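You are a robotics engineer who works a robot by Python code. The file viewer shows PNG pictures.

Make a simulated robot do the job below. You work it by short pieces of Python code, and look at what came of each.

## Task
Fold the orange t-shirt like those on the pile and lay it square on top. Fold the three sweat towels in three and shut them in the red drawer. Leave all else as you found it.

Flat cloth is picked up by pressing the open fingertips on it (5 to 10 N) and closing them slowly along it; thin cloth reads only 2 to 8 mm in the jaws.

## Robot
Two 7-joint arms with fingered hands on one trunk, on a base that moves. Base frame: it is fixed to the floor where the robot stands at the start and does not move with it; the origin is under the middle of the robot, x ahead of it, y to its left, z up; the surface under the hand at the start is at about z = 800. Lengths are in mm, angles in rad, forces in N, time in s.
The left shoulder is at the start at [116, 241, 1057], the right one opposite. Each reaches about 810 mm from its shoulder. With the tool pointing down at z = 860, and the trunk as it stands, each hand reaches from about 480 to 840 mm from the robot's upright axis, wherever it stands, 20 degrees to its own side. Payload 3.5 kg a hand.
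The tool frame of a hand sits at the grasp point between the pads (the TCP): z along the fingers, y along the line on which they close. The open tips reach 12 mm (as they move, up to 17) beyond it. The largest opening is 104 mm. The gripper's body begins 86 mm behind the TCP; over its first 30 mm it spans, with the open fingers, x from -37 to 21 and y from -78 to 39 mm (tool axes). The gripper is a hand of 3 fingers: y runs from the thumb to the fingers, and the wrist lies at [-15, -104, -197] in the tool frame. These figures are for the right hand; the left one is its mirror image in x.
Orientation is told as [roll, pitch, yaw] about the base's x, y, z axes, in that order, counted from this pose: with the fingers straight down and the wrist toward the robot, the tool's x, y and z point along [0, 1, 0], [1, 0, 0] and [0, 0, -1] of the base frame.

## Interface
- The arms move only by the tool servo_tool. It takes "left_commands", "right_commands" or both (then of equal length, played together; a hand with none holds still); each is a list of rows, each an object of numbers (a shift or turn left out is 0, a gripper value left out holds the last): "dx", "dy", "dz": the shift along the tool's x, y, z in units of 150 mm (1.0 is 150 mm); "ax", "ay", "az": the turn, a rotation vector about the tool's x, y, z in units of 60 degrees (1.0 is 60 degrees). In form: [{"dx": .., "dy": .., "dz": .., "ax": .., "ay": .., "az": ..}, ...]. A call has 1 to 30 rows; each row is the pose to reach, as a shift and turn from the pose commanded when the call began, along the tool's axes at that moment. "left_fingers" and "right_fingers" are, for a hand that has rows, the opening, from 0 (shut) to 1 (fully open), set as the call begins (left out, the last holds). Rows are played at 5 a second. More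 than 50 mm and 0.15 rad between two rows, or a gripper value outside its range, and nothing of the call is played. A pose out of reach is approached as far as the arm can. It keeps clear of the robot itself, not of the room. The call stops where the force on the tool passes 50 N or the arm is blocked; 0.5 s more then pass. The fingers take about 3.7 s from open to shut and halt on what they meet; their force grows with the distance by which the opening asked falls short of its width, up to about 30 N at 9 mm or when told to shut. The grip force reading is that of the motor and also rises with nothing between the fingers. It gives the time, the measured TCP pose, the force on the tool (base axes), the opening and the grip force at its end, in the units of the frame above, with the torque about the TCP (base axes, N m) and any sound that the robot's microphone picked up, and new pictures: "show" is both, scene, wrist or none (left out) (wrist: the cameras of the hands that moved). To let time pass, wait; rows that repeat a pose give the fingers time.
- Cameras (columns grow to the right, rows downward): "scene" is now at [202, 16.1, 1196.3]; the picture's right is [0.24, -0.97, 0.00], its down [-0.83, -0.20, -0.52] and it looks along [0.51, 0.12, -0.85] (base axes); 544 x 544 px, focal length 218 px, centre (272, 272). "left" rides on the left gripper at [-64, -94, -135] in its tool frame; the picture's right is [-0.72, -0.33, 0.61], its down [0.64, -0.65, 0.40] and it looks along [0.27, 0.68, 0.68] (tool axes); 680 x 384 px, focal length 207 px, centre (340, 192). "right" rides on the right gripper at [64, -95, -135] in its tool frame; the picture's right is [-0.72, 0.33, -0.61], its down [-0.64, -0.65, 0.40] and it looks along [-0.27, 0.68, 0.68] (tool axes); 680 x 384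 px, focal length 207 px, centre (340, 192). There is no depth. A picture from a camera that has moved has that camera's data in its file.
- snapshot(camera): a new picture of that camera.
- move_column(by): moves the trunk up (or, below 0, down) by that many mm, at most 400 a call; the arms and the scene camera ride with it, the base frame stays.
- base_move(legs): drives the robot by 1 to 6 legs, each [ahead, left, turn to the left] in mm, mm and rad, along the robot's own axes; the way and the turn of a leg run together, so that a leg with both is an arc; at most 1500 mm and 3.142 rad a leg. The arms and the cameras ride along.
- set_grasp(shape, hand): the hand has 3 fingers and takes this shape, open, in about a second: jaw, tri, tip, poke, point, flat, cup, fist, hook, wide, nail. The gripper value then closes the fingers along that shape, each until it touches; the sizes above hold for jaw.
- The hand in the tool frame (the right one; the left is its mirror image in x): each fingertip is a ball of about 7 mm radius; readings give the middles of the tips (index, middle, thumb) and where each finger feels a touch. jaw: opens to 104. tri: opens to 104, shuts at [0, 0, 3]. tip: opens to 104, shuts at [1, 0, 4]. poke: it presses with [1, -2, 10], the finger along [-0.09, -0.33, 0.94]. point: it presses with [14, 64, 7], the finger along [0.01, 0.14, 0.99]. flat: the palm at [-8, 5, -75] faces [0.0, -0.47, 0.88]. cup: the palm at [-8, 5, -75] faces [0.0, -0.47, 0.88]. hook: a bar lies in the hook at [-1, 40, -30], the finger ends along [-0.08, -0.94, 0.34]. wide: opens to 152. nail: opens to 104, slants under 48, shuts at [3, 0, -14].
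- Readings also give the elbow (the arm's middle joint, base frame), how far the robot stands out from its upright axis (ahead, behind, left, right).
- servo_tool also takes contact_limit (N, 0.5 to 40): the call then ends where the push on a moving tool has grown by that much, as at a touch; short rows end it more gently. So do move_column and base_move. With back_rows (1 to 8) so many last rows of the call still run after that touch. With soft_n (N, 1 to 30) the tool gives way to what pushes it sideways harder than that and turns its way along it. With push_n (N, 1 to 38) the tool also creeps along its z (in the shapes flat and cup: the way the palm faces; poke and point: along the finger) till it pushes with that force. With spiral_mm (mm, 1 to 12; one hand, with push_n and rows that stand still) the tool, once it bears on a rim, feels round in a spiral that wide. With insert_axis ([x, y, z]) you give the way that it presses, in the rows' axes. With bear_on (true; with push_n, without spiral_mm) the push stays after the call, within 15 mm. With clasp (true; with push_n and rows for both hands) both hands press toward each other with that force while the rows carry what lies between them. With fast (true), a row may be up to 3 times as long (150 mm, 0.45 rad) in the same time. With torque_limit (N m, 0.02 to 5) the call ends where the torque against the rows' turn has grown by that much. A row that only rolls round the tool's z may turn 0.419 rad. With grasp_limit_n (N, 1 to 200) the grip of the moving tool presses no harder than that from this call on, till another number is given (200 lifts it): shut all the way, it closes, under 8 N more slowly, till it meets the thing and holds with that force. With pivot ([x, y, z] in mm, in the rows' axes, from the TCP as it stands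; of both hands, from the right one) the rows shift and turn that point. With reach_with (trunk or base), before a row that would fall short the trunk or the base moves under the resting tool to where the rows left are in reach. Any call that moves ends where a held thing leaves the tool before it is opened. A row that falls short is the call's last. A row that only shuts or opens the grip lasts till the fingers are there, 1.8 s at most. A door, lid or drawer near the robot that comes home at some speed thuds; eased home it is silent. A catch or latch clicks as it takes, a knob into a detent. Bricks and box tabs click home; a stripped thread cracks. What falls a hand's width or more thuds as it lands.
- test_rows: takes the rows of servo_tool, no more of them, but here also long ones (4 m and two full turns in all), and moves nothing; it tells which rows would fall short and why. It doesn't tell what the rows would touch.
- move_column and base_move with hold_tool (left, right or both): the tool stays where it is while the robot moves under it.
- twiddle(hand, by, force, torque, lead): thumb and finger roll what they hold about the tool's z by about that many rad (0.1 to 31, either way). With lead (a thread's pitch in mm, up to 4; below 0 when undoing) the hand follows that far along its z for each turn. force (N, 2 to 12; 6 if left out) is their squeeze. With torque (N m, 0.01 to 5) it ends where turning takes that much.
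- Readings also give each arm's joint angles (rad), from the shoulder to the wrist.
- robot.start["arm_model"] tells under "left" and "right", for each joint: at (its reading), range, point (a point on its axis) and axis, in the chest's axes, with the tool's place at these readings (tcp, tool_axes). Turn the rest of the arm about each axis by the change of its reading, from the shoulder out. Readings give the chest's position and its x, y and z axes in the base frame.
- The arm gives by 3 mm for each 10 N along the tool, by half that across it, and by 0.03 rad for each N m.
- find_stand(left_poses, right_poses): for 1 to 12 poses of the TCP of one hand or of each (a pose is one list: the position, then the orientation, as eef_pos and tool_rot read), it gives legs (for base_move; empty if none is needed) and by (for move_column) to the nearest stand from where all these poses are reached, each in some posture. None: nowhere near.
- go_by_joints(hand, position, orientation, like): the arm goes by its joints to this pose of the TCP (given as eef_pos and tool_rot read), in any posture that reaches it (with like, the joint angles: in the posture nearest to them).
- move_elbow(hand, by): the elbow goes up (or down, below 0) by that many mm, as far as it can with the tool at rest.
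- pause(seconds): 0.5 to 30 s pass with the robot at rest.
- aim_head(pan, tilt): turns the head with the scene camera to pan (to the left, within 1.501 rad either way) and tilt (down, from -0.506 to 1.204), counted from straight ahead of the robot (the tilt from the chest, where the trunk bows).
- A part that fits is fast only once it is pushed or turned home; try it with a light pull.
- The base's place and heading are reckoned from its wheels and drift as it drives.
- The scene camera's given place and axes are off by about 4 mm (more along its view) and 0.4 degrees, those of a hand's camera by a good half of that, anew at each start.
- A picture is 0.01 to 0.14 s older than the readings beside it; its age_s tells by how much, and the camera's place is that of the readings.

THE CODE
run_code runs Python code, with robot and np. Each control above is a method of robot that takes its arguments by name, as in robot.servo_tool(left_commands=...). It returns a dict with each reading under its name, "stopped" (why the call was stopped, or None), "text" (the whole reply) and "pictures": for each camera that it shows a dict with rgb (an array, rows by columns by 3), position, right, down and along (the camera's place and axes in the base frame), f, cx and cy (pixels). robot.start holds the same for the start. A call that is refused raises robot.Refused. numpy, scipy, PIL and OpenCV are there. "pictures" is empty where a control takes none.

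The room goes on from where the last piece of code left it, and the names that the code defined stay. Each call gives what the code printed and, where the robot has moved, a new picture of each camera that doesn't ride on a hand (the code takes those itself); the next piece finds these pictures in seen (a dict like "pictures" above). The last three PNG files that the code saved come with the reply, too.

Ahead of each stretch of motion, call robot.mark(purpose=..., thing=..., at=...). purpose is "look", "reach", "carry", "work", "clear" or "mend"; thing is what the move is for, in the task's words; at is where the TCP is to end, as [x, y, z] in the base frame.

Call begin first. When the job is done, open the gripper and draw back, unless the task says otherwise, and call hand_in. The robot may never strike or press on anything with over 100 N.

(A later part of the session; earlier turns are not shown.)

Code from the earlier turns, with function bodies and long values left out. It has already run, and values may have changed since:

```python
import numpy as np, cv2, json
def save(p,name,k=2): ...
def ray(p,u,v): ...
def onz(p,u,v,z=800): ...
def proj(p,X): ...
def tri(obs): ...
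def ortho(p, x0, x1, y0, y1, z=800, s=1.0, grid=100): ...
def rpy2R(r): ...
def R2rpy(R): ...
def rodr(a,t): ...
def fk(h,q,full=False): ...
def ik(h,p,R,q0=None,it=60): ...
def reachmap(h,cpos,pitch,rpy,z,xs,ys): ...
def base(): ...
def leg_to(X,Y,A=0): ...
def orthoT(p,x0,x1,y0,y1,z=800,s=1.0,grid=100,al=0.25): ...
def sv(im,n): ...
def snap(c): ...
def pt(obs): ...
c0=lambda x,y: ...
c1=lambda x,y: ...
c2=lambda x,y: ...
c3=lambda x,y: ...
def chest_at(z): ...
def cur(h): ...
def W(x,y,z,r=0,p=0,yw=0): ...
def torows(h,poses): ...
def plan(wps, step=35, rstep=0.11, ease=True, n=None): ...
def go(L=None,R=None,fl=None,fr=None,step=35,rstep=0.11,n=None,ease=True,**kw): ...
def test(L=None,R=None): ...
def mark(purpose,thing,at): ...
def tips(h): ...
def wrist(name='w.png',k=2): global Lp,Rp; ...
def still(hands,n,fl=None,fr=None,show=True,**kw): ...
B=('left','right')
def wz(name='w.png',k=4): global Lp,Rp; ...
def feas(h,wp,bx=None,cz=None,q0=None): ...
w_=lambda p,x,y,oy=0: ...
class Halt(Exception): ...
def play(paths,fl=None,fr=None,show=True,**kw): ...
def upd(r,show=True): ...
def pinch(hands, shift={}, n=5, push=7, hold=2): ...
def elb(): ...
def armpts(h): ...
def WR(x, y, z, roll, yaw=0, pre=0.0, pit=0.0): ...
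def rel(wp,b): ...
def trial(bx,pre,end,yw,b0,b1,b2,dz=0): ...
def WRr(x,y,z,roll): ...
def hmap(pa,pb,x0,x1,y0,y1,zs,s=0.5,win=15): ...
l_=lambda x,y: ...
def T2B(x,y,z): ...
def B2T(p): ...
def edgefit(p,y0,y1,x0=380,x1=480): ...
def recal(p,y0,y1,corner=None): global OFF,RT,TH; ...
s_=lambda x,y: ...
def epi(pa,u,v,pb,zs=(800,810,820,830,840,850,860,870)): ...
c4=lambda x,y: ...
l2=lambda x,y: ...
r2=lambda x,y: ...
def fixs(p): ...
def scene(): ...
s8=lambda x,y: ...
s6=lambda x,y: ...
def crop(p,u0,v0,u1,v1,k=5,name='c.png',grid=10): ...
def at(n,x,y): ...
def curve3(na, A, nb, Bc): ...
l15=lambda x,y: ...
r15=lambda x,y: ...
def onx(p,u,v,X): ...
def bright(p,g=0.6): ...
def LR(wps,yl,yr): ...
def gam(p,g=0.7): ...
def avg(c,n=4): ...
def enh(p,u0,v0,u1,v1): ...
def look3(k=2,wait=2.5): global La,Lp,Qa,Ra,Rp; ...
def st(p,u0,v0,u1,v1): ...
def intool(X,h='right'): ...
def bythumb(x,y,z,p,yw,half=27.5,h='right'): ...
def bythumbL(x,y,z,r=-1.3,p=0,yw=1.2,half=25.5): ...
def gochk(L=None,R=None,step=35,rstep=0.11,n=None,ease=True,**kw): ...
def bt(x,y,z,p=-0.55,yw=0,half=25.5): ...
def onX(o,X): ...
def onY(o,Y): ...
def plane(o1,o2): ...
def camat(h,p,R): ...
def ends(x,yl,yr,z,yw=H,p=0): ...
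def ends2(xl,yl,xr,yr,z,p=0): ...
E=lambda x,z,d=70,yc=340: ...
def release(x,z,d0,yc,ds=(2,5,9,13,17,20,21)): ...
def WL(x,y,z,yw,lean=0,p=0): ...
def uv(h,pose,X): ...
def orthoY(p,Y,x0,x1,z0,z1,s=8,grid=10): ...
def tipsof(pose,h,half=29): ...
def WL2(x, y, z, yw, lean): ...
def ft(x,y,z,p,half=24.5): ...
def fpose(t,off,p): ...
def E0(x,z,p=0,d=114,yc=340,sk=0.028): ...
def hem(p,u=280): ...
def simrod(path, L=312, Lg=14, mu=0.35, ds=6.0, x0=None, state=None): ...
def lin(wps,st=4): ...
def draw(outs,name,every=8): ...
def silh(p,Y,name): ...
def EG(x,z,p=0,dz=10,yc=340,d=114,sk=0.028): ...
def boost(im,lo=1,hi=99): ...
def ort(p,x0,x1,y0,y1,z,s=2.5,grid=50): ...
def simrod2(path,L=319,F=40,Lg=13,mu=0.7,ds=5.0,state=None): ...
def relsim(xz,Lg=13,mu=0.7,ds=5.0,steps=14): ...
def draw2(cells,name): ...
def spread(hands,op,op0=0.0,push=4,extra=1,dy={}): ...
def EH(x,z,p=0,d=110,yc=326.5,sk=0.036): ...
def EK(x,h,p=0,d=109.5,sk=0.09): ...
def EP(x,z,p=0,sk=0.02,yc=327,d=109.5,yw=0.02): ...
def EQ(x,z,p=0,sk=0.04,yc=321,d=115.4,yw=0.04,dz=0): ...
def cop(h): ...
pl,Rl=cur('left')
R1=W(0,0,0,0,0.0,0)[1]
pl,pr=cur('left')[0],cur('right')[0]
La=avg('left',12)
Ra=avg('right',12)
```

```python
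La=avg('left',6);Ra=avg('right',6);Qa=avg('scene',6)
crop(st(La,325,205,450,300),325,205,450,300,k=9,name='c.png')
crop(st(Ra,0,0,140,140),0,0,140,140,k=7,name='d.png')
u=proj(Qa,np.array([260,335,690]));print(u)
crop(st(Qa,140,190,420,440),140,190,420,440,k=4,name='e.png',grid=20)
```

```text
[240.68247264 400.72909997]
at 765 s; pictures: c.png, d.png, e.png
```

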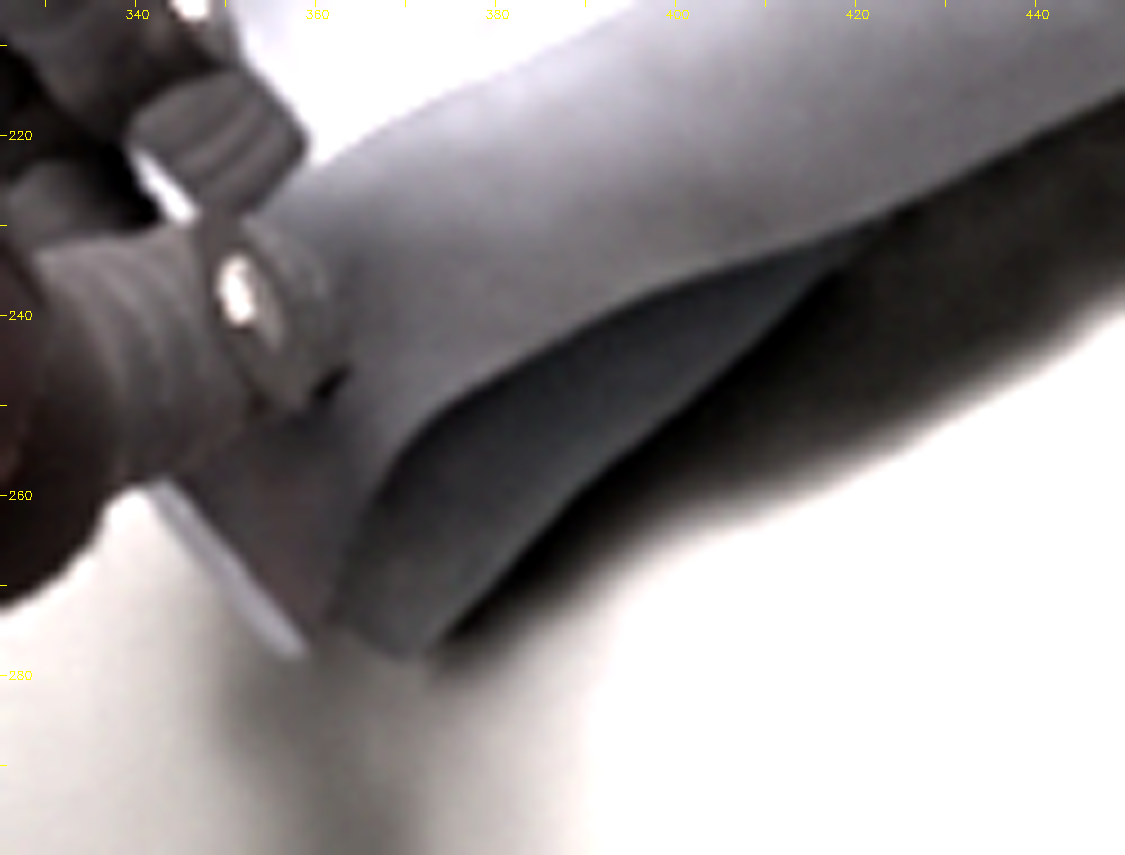

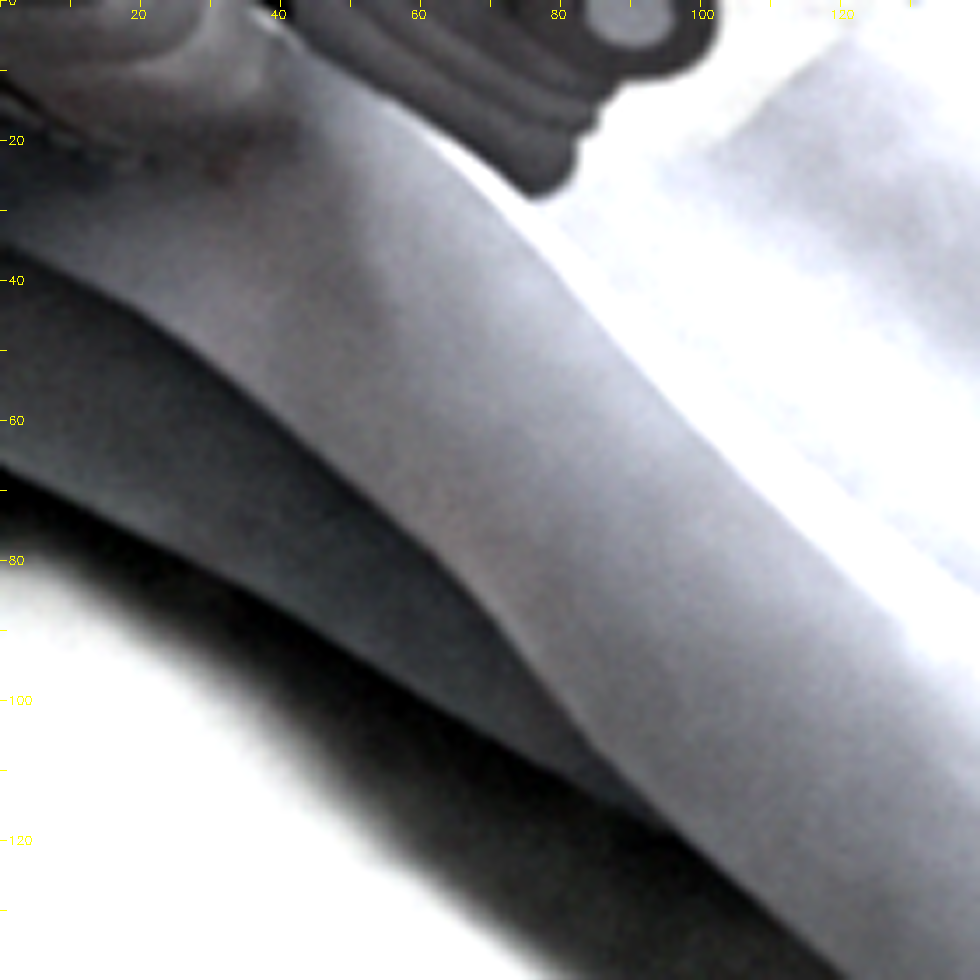

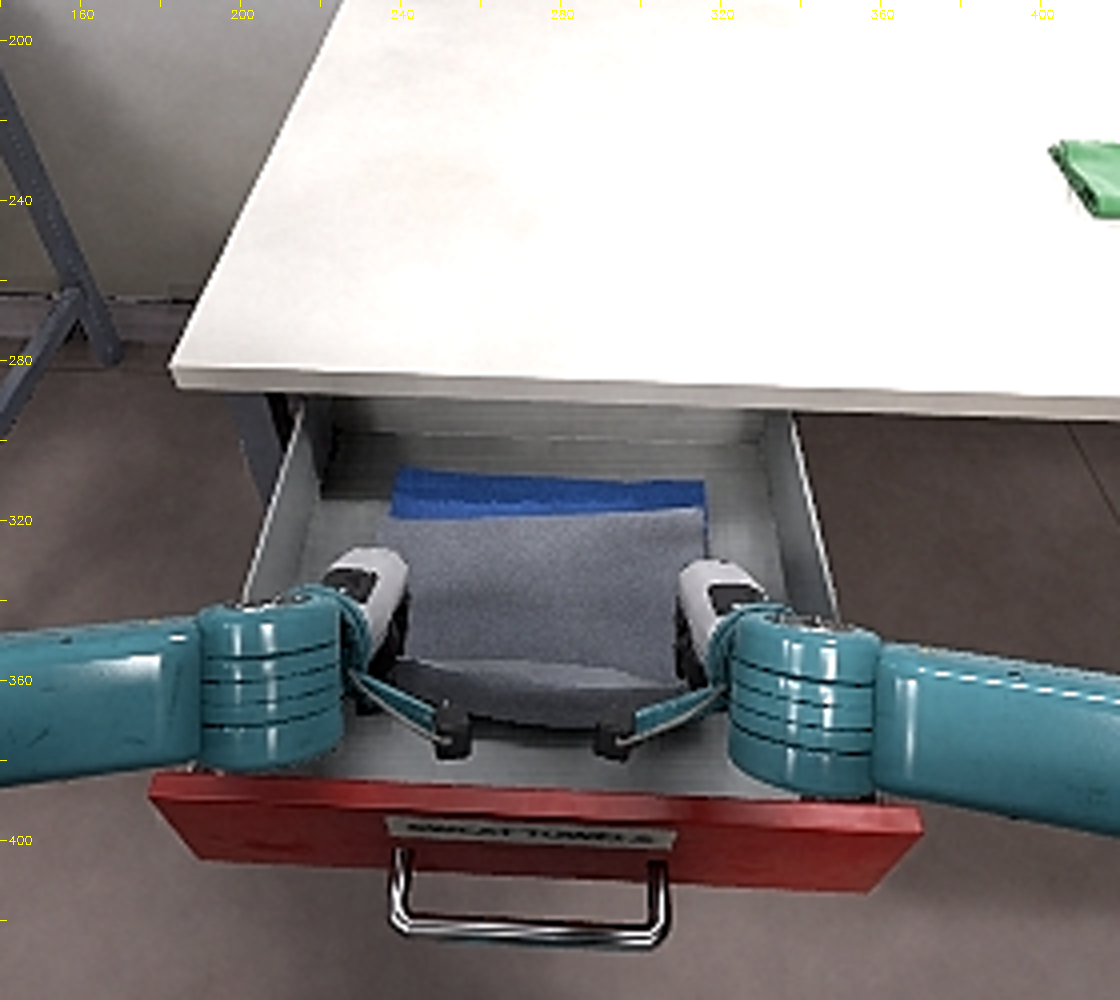

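```python
for z in (656,670,685):
    print(z,[np.round(onz(La,u,v,z),0) for u,v in [(370,278),(400,251),(424,229),(358,277),(362,273)]])
    print('   R',[np.round(onz(Ra,u,v,z),0) for u,v in [(0,66),(50,92),(95,118)]])
```

```text
656 [array([361., 352., 656.]), array([351., 312., 656.]), array([344., 283., 656.]), array([373., 360., 656.]), array([371., 354., 656.])]
   R [array([361., 342., 656.]), array([357., 319., 656.]), array([350., 293., 656.])]
670 [array([354., 347., 670.]), array([344., 311., 670.]), array([337., 284., 670.]), array([364., 355., 670.]), array([363., 350., 670.])]
   R [array([351., 332., 670.]), array([347., 310., 670.]), array([341., 287., 670.])]
685 [array([346., 343., 685.]), array([337., 310., 685.]), array([331., 285., 685.]), array([356., 350., 685.]), array([354., 345., 685.])]
   R [array([341., 322., 685.]), array([338., 302., 685.]), array([332., 280., 685.])]
at 765 s; pictures: none, as the robot has not moved
```

```python
oz=lambda p,u,v,z:B2T(onz(p,u,v,z)).round(0)
for z in (656,670,685):
    print(z,[oz(La,u,v,z) for u,v in [(370,278),(400,251),(424,229),(358,277),(362,273)]])
    print('   R',[oz(Ra,u,v,z) for u,v in [(0,66),(50,92),(95,118)]])
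print(B2T(La['position']),B2T(Ra['position']))
```

```text
656 [array([213., 469., 656.]), array([218., 428., 656.]), array([223., 398., 656.]), array([220., 481., 656.]), array([221., 475., 656.])]
   R [array([216., 460., 656.]), array([221., 436., 656.]), array([225., 410., 656.])]
670 [array([208., 462., 670.]), array([213., 425., 670.]), array([217., 397., 670.]), array([215., 473., 670.]), array([216., 468., 670.])]
   R [array([211., 447., 670.]), array([216., 425., 670.]), array([219., 401., 670.])]
685 [array([202., 455., 685.]), array([207., 421., 685.]), array([210., 395., 685.]), array([208., 465., 685.]), array([209., 460., 685.])]
   R [array([206., 433., 685.]), array([210., 413., 685.]), array([213., 391., 685.])]
[141.04195569 378.67837836 847.1       ] [147.56125419 286.31529727 846.3       ]
at 765 s; pictures: none, as the robot has not moved
```

```python
mark('work','grey sweat towel',(262,335,748))
gochk([W(254,445,748,0,0,0.06)],[W(274,225,748,0,0,0.06)],step=12)
look3()
```

```text
t 767.4 | l [254.6 444.9 748.1] [0.   0.   0.06] F[0.0, -0.2, 0.1] gap 3.7 gf 30 | r [274.2 225.3 747.9] [ 0.   -0.    0.07] F[-0.2, 0.8, -0.6] gap 0.0 gf 30 {'stops so far': 1}
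at 770 s; pictures: scene, w.png
```

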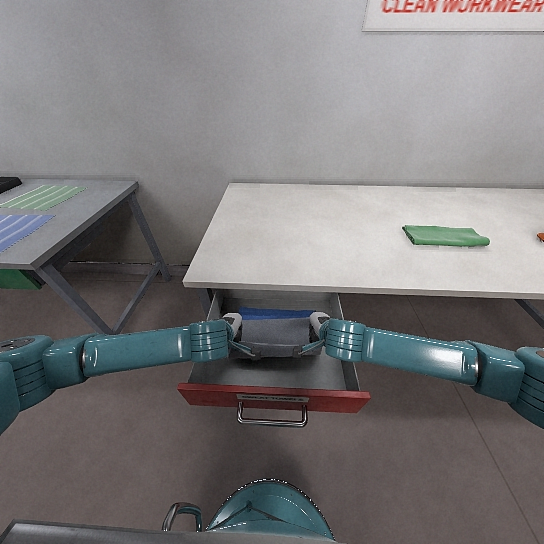

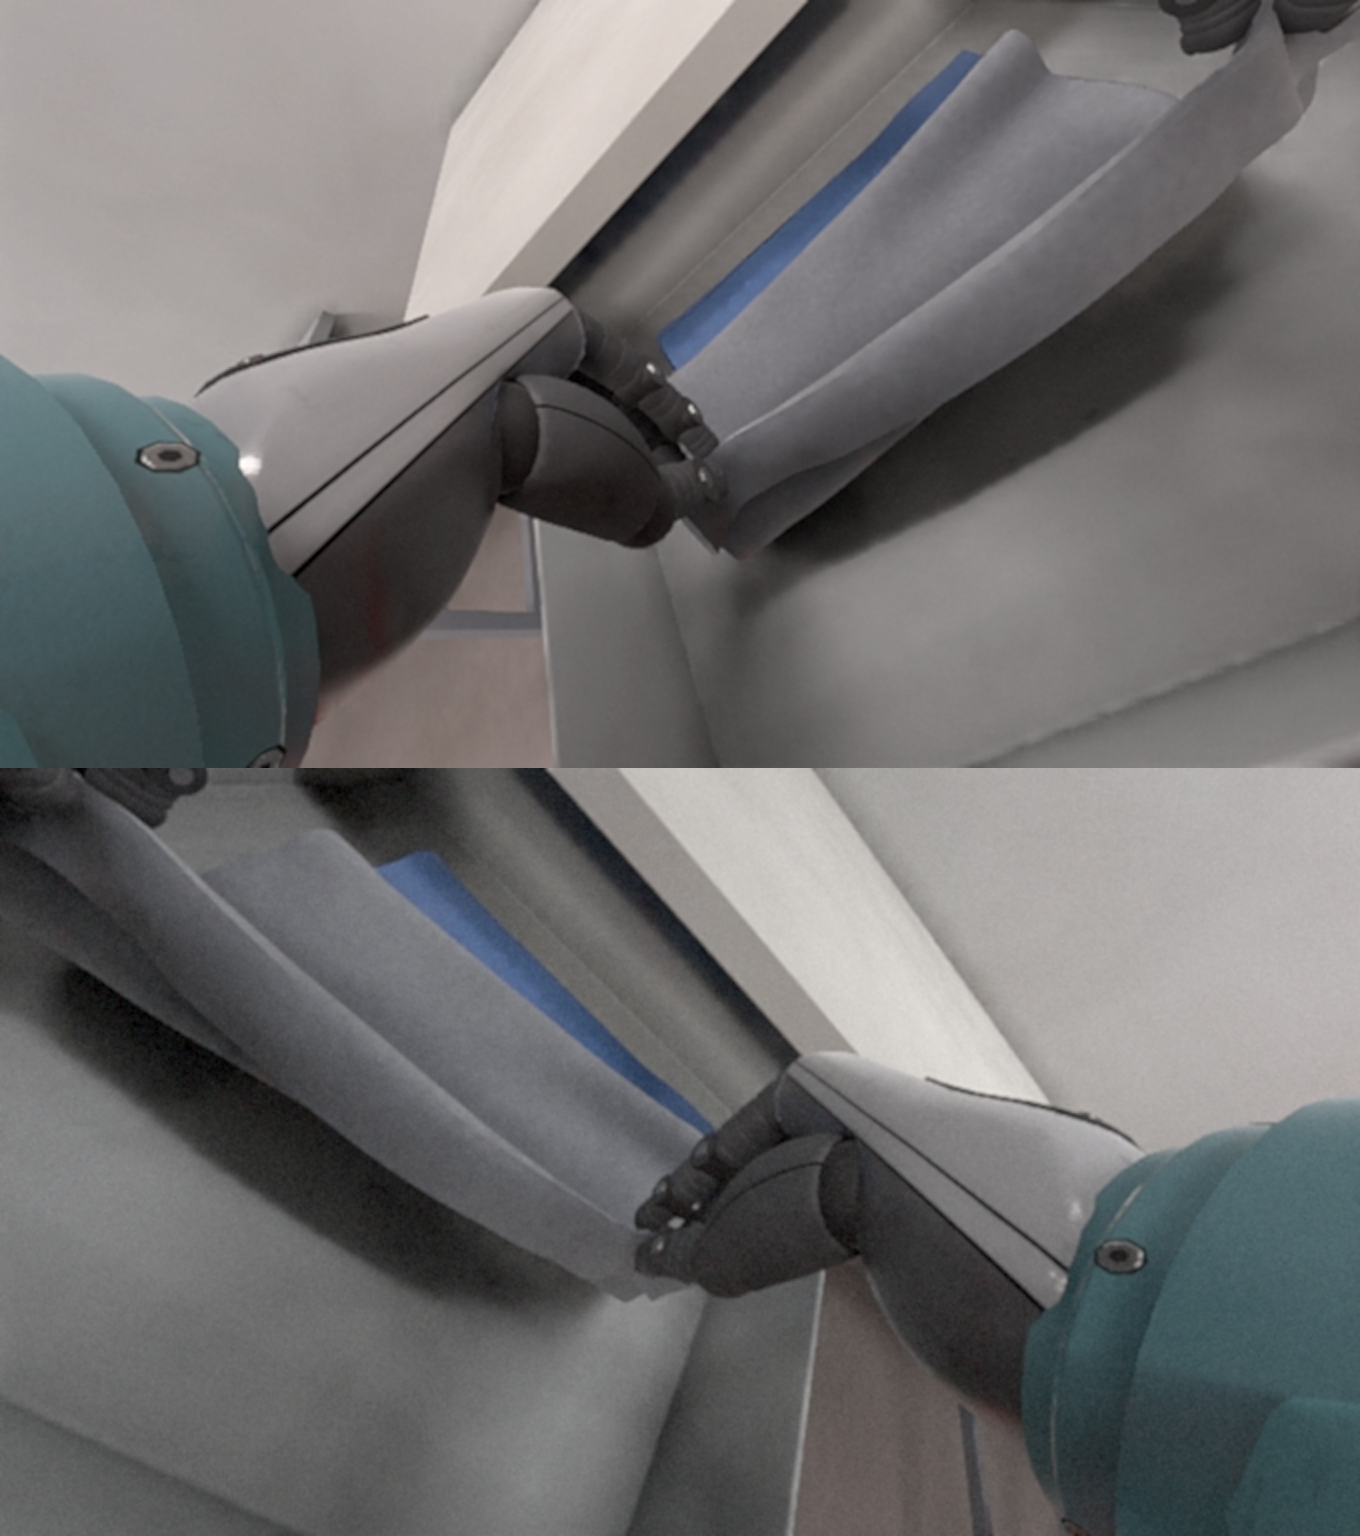

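```python
La0,Ra0=La,Ra
La=avg('left',6);Ra=avg('right',6);Qa=avg('scene',6)
crop(st(La,325,195,480,300),325,195,480,300,k=8,name='c.png')
crop(st(Ra,0,0,190,190),0,0,190,190,k=6,name='d.png')
crop(st(Ra,240,190,360,290),240,190,360,290,k=9,name='e.png')
```

```text
at 775 s; pictures: c.png, d.png, e.png
```

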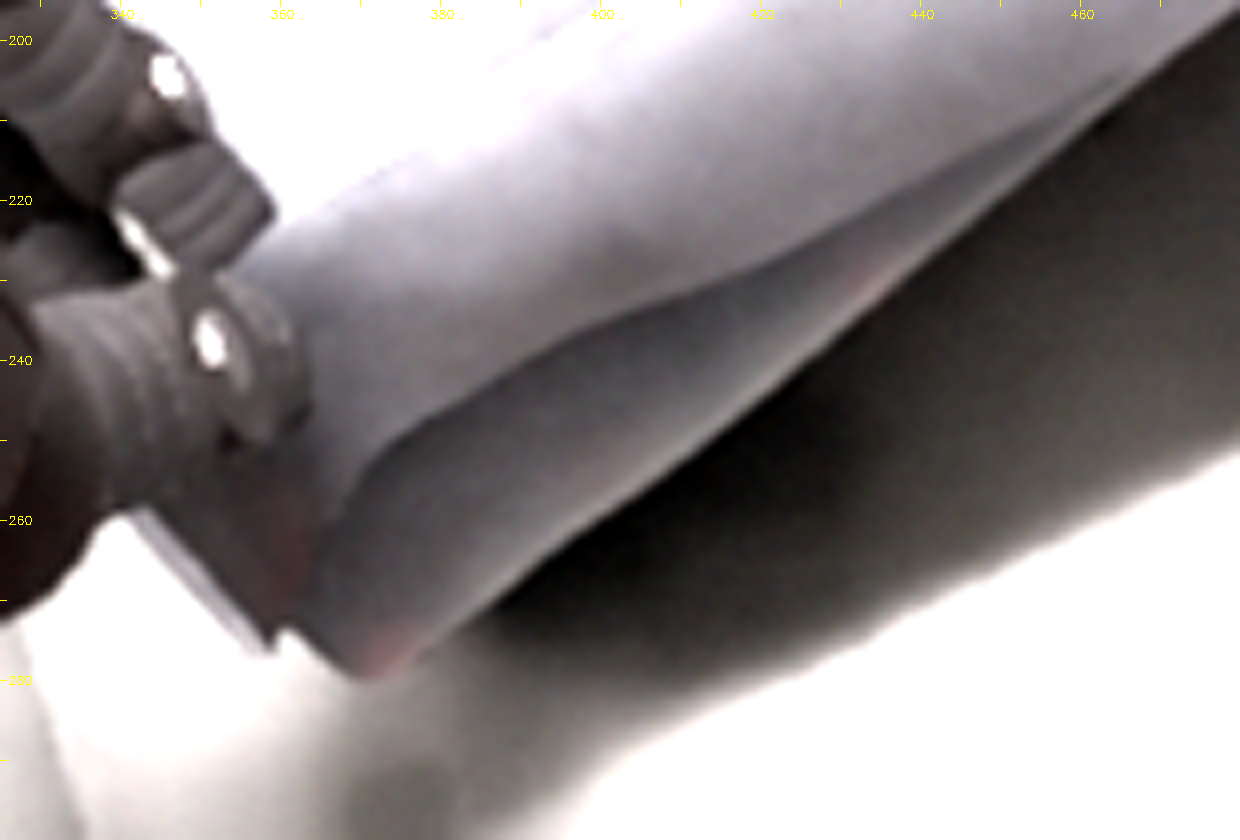

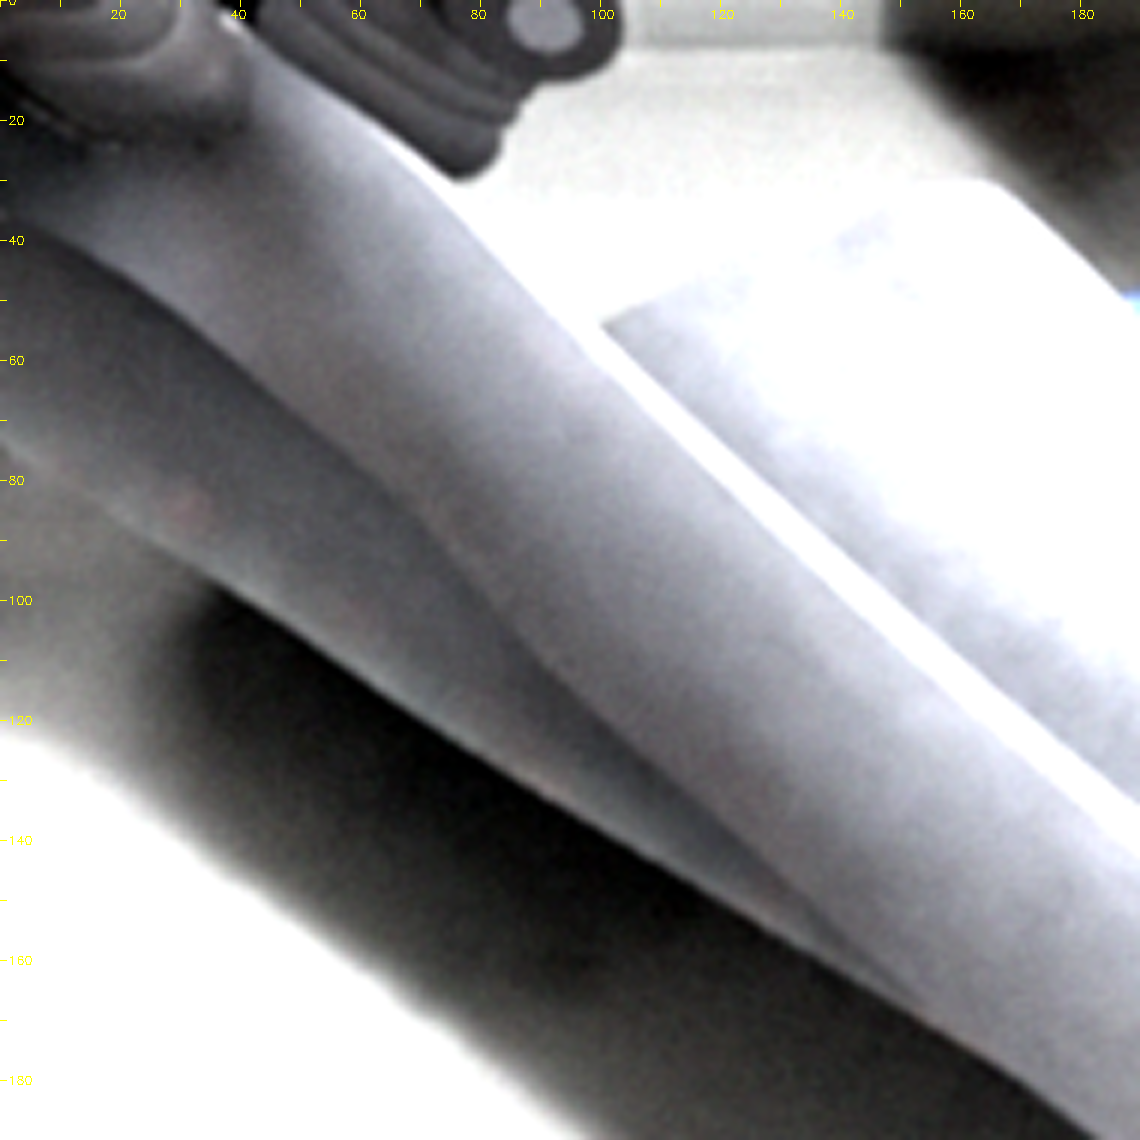

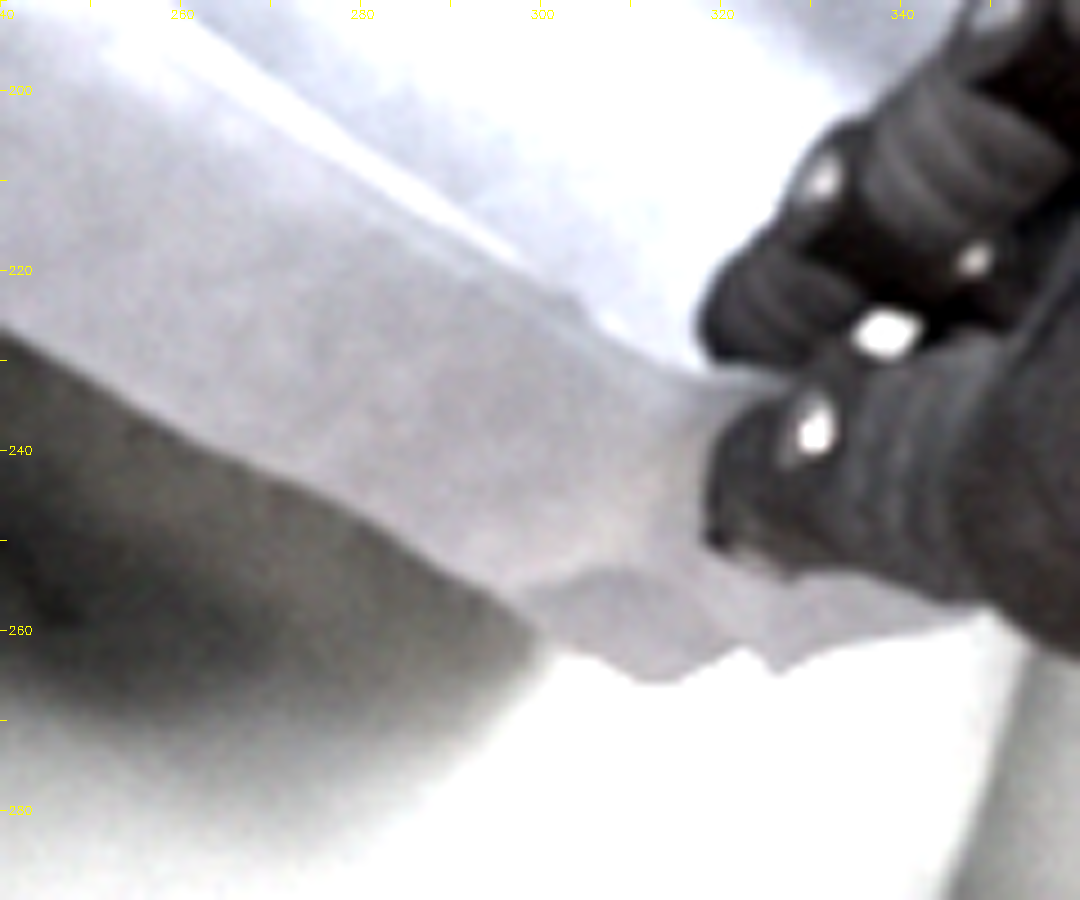

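```python
mark('work','grey sweat towel',(293,335,748))
gochk([W(284,445,748,0,0,0.07)],[W(302,225,748,0,0,0.07)],step=10)
look3()
```

```text
t 777.7 | l [283.9 444.9 747.7] [-0.   -0.    0.07] F[-0.6, -0.6, 0.5] gap 3.7 gf 30 | r [301.1 224.3 748. ] [ 0.   -0.    0.07] F[0.0, 1.1, -0.3] gap 0.0 gf 30 {'stops so far': 1}
at 781 s; pictures: scene, w.png
```

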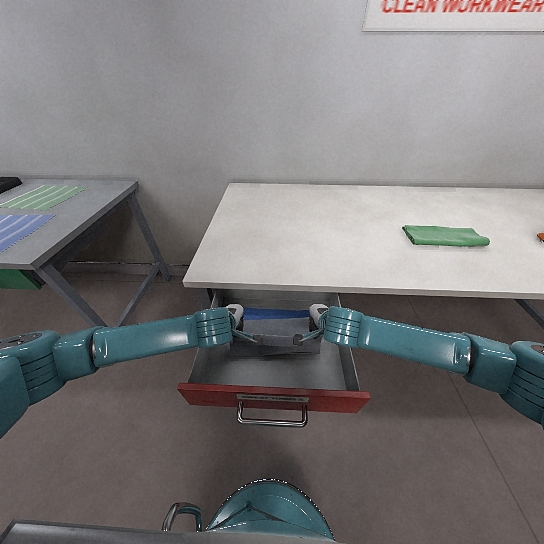

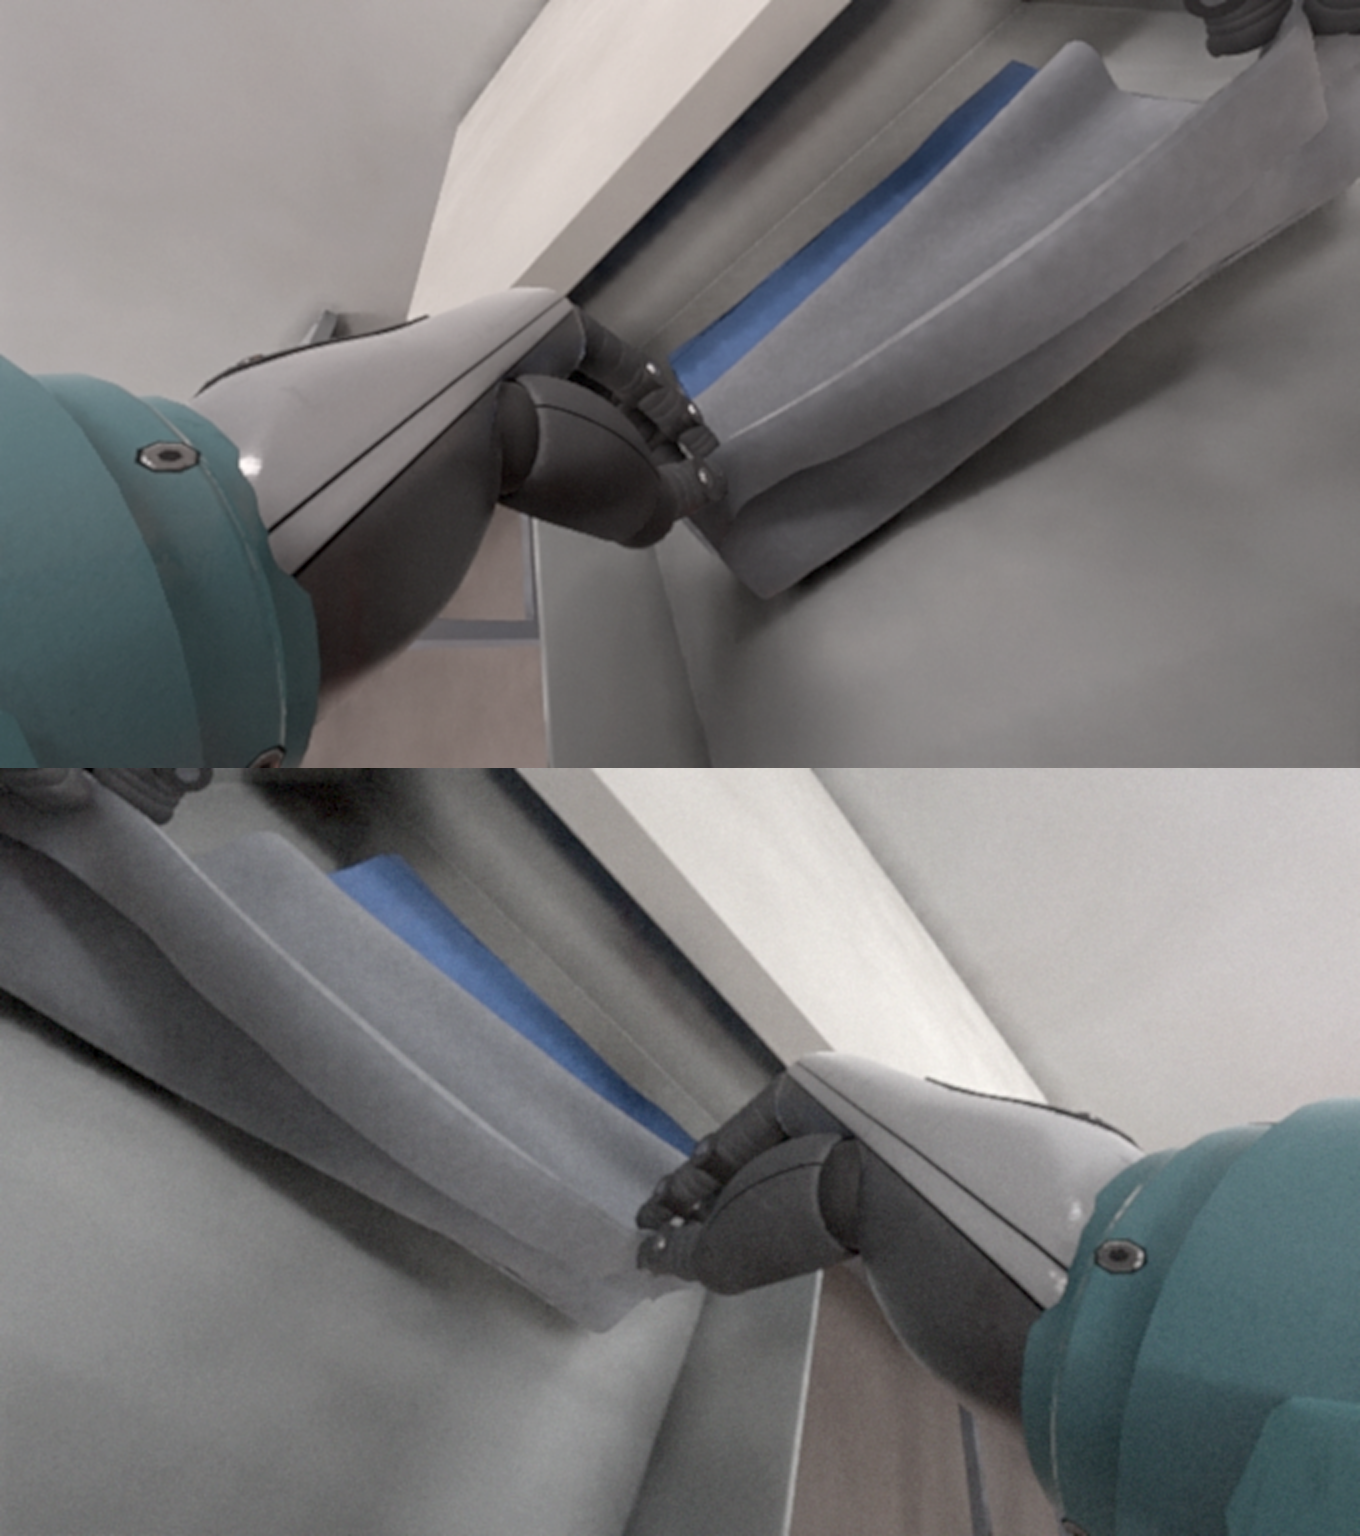

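```python
La=avg('left',6);Ra=avg('right',6);Qa=avg('scene',6)
sv(np.vstack([ort(La,200,460,160,520,668,s=2.6),ort(Ra,200,460,160,520,668,s=2.6)]),'o.png')
crop(st(Qa,225,295,335,370),225,295,335,370,k=11,name='e.png',grid=10)
crop(st(La,480,0,680,180),480,0,680,180,k=6,name='c.png')
```

```text
at 784 s; pictures: o.png, e.png, c.png
```

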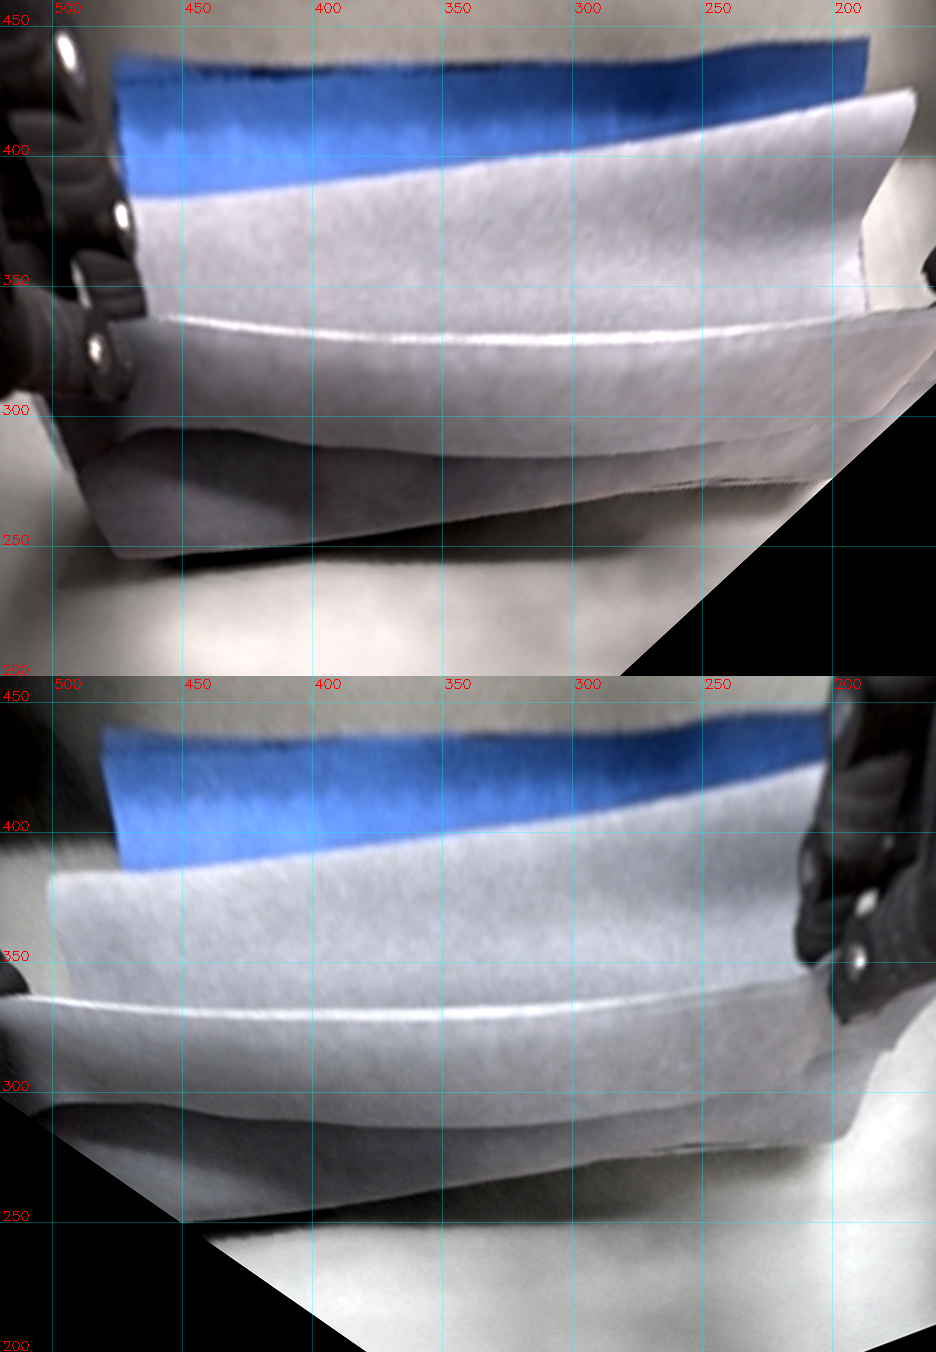

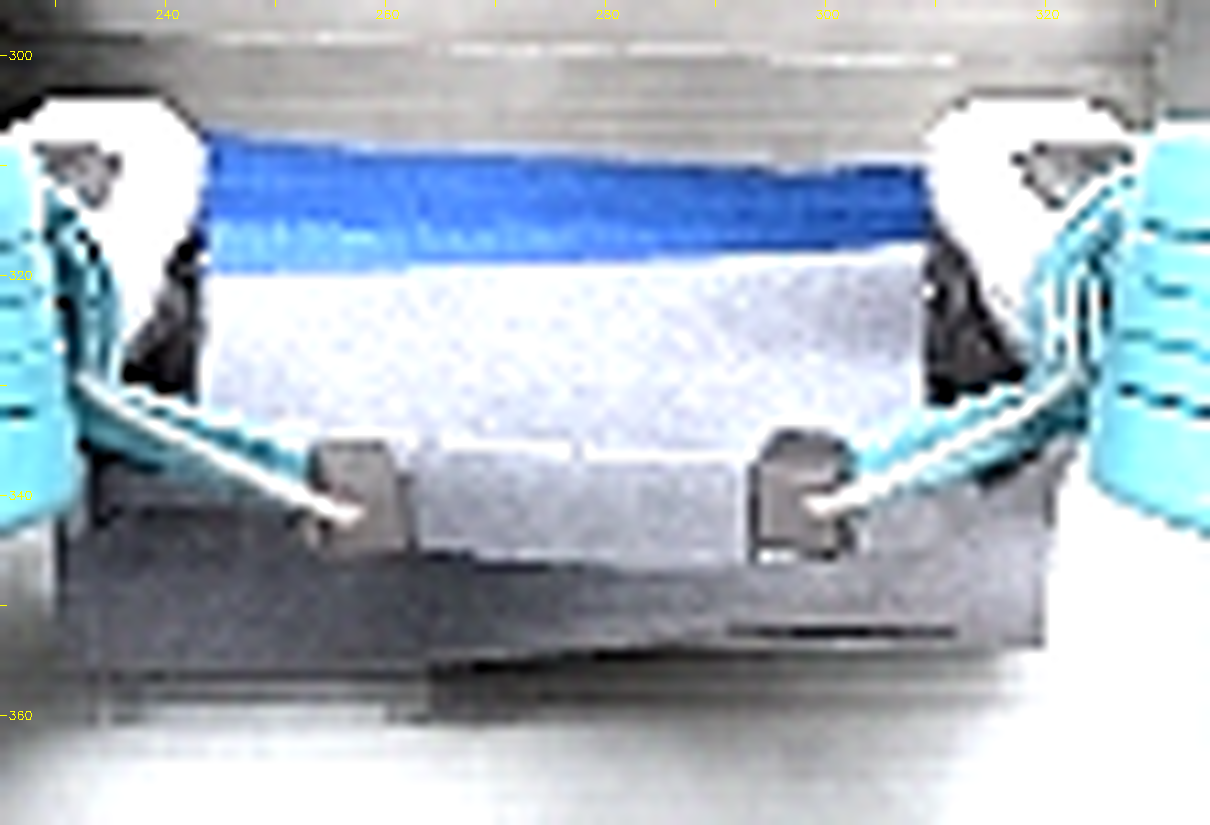

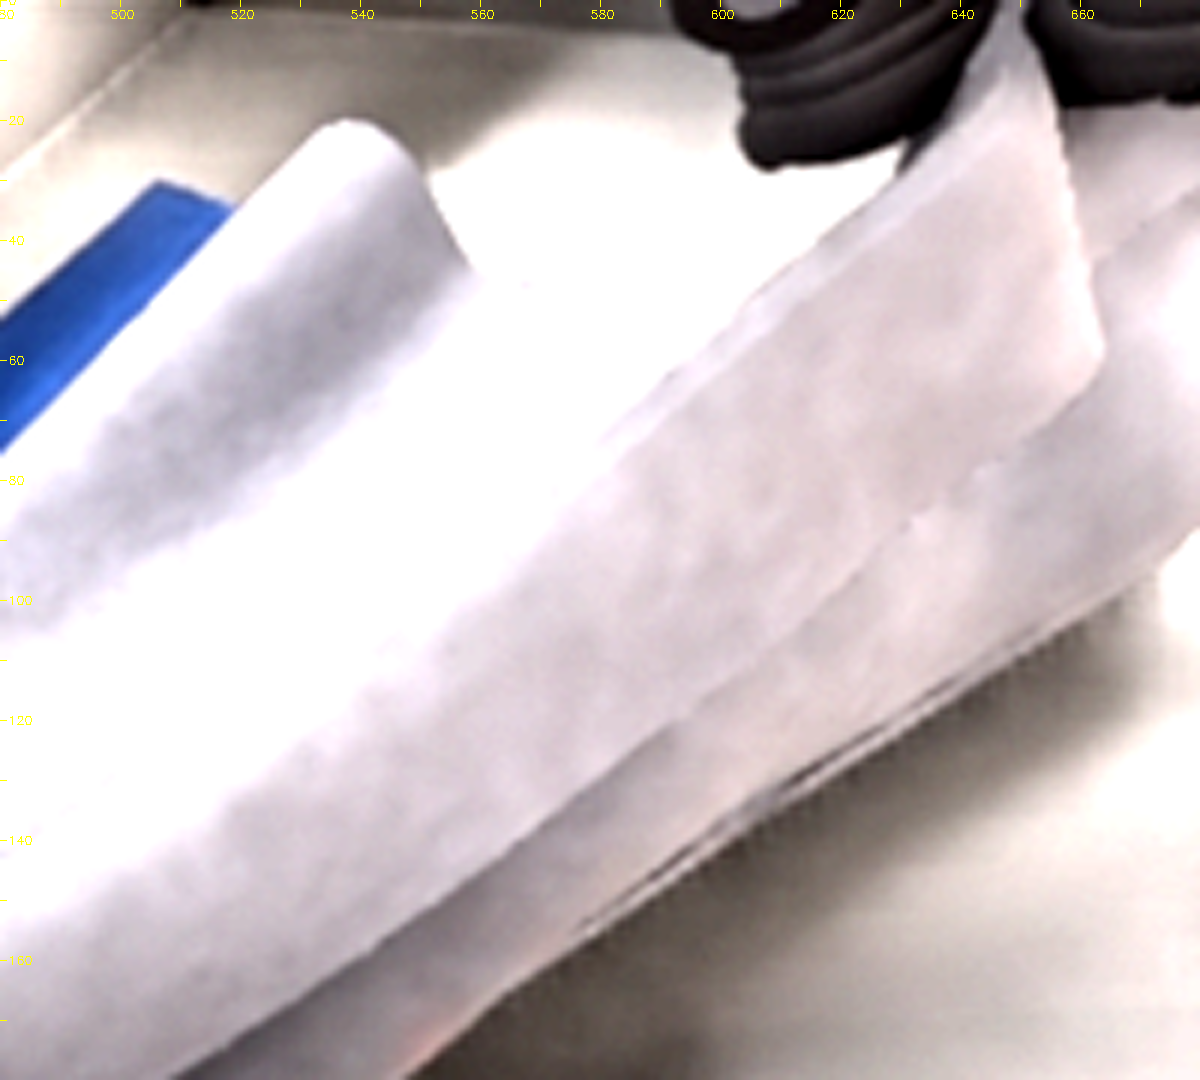

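```python
mark('work','grey sweat towel',(345,340,716))
Lw=[W(312,448,738,0,0.14,0.09),W(333,450,714,0,0.3,0.11)]
Rw=[W(333,227.5,738,0,0.12,0.09),W(356,230,716,0,0.26,0.11)]
gochk(Lw,Rw,step=11,rstep=0.05)
look3()
```

```text
t 786.3 | l [332.  450.1 714. ] [-0.    0.3   0.11] F[-0.1, -0.8, 1.8] gap 2.1 gf 30 | r [356.1 230.9 715.9] [-0.    0.26  0.11] F[1.3, 0.1, -0.4] gap 0.0 gf 30 {'stops so far': 1}
at 786 s; pictures: scene, w.png
```

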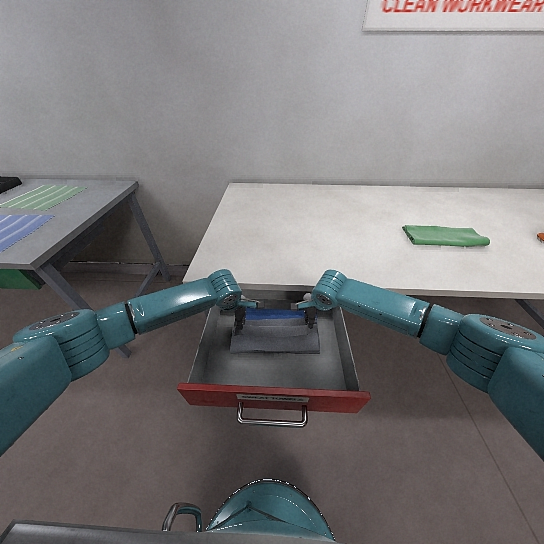

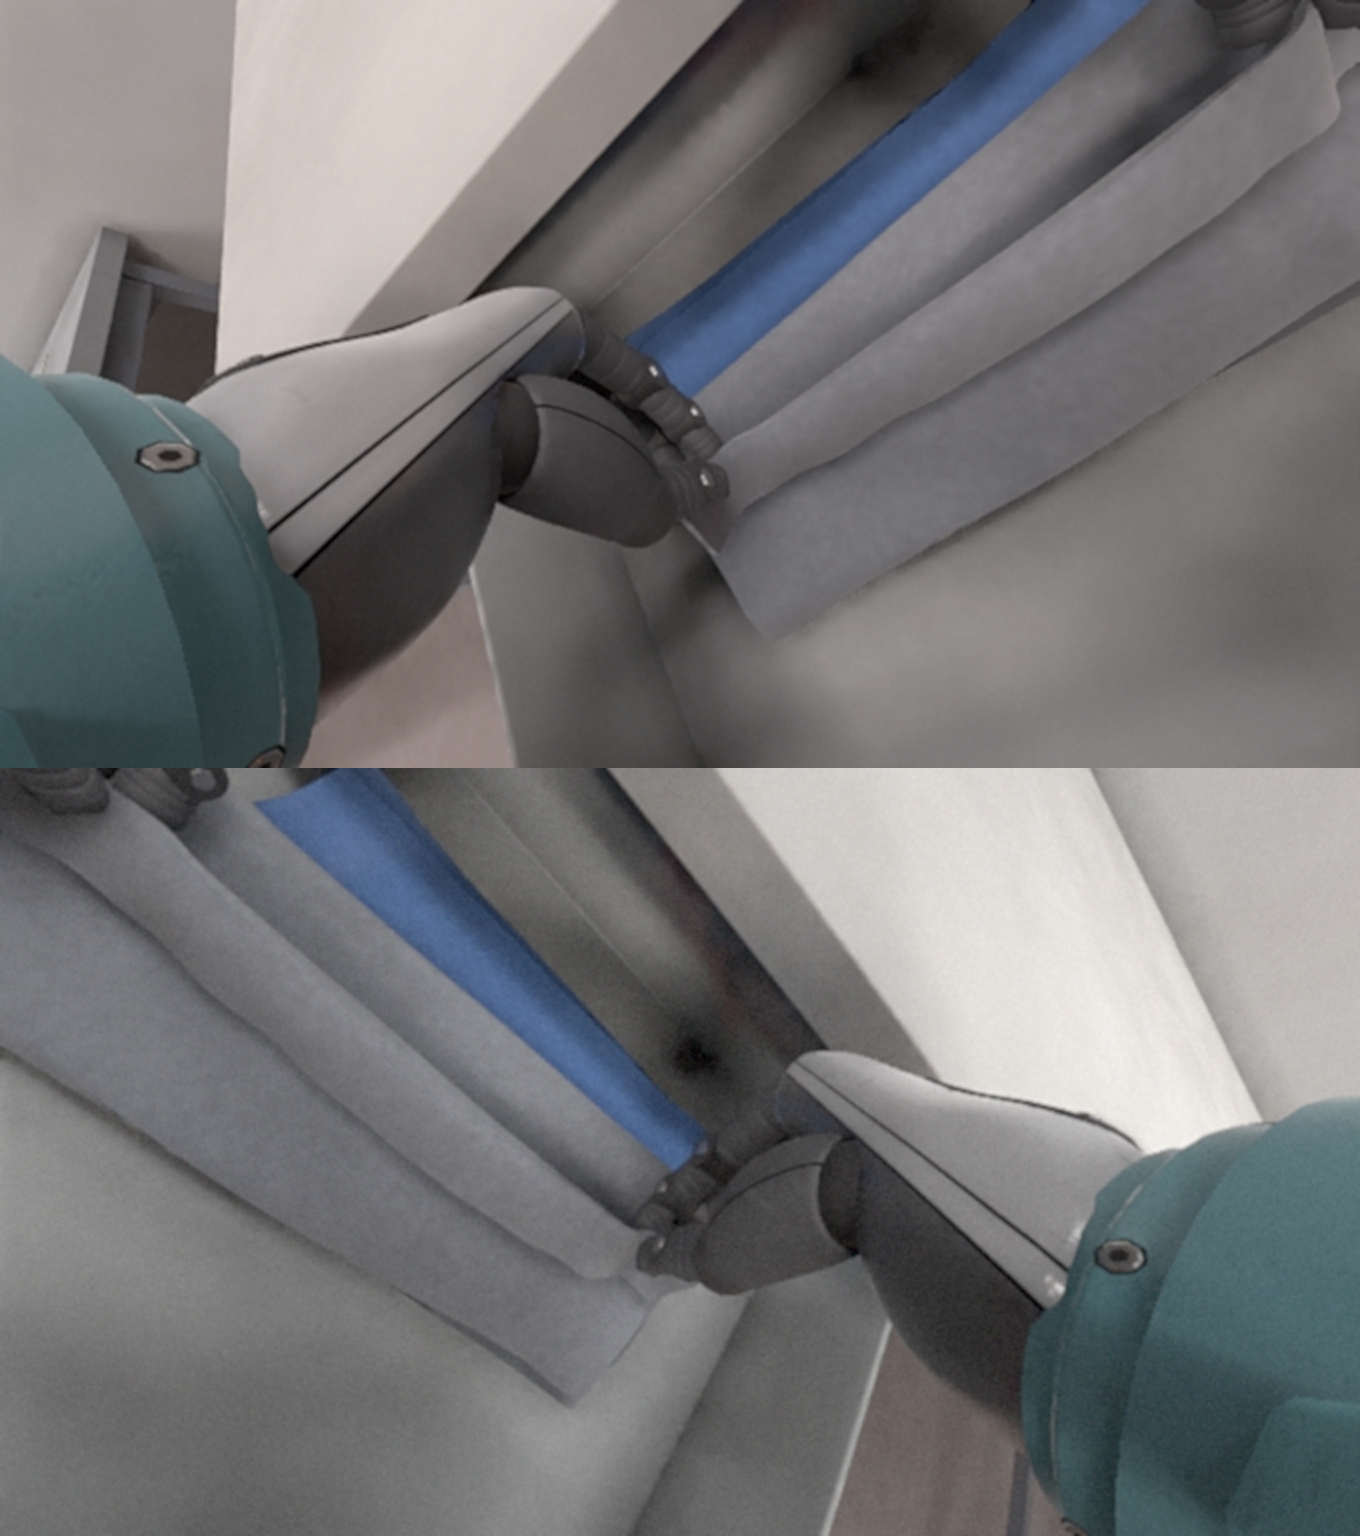

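```python
La=avg('left',4);Ra=avg('right',4)
sv(np.vstack([ort(La,220,460,160,520,675,s=2.8),ort(Ra,220,460,160,520,675,s=2.8)]),'o.png')
```

```text
at 786 s; pictures: o.png
```

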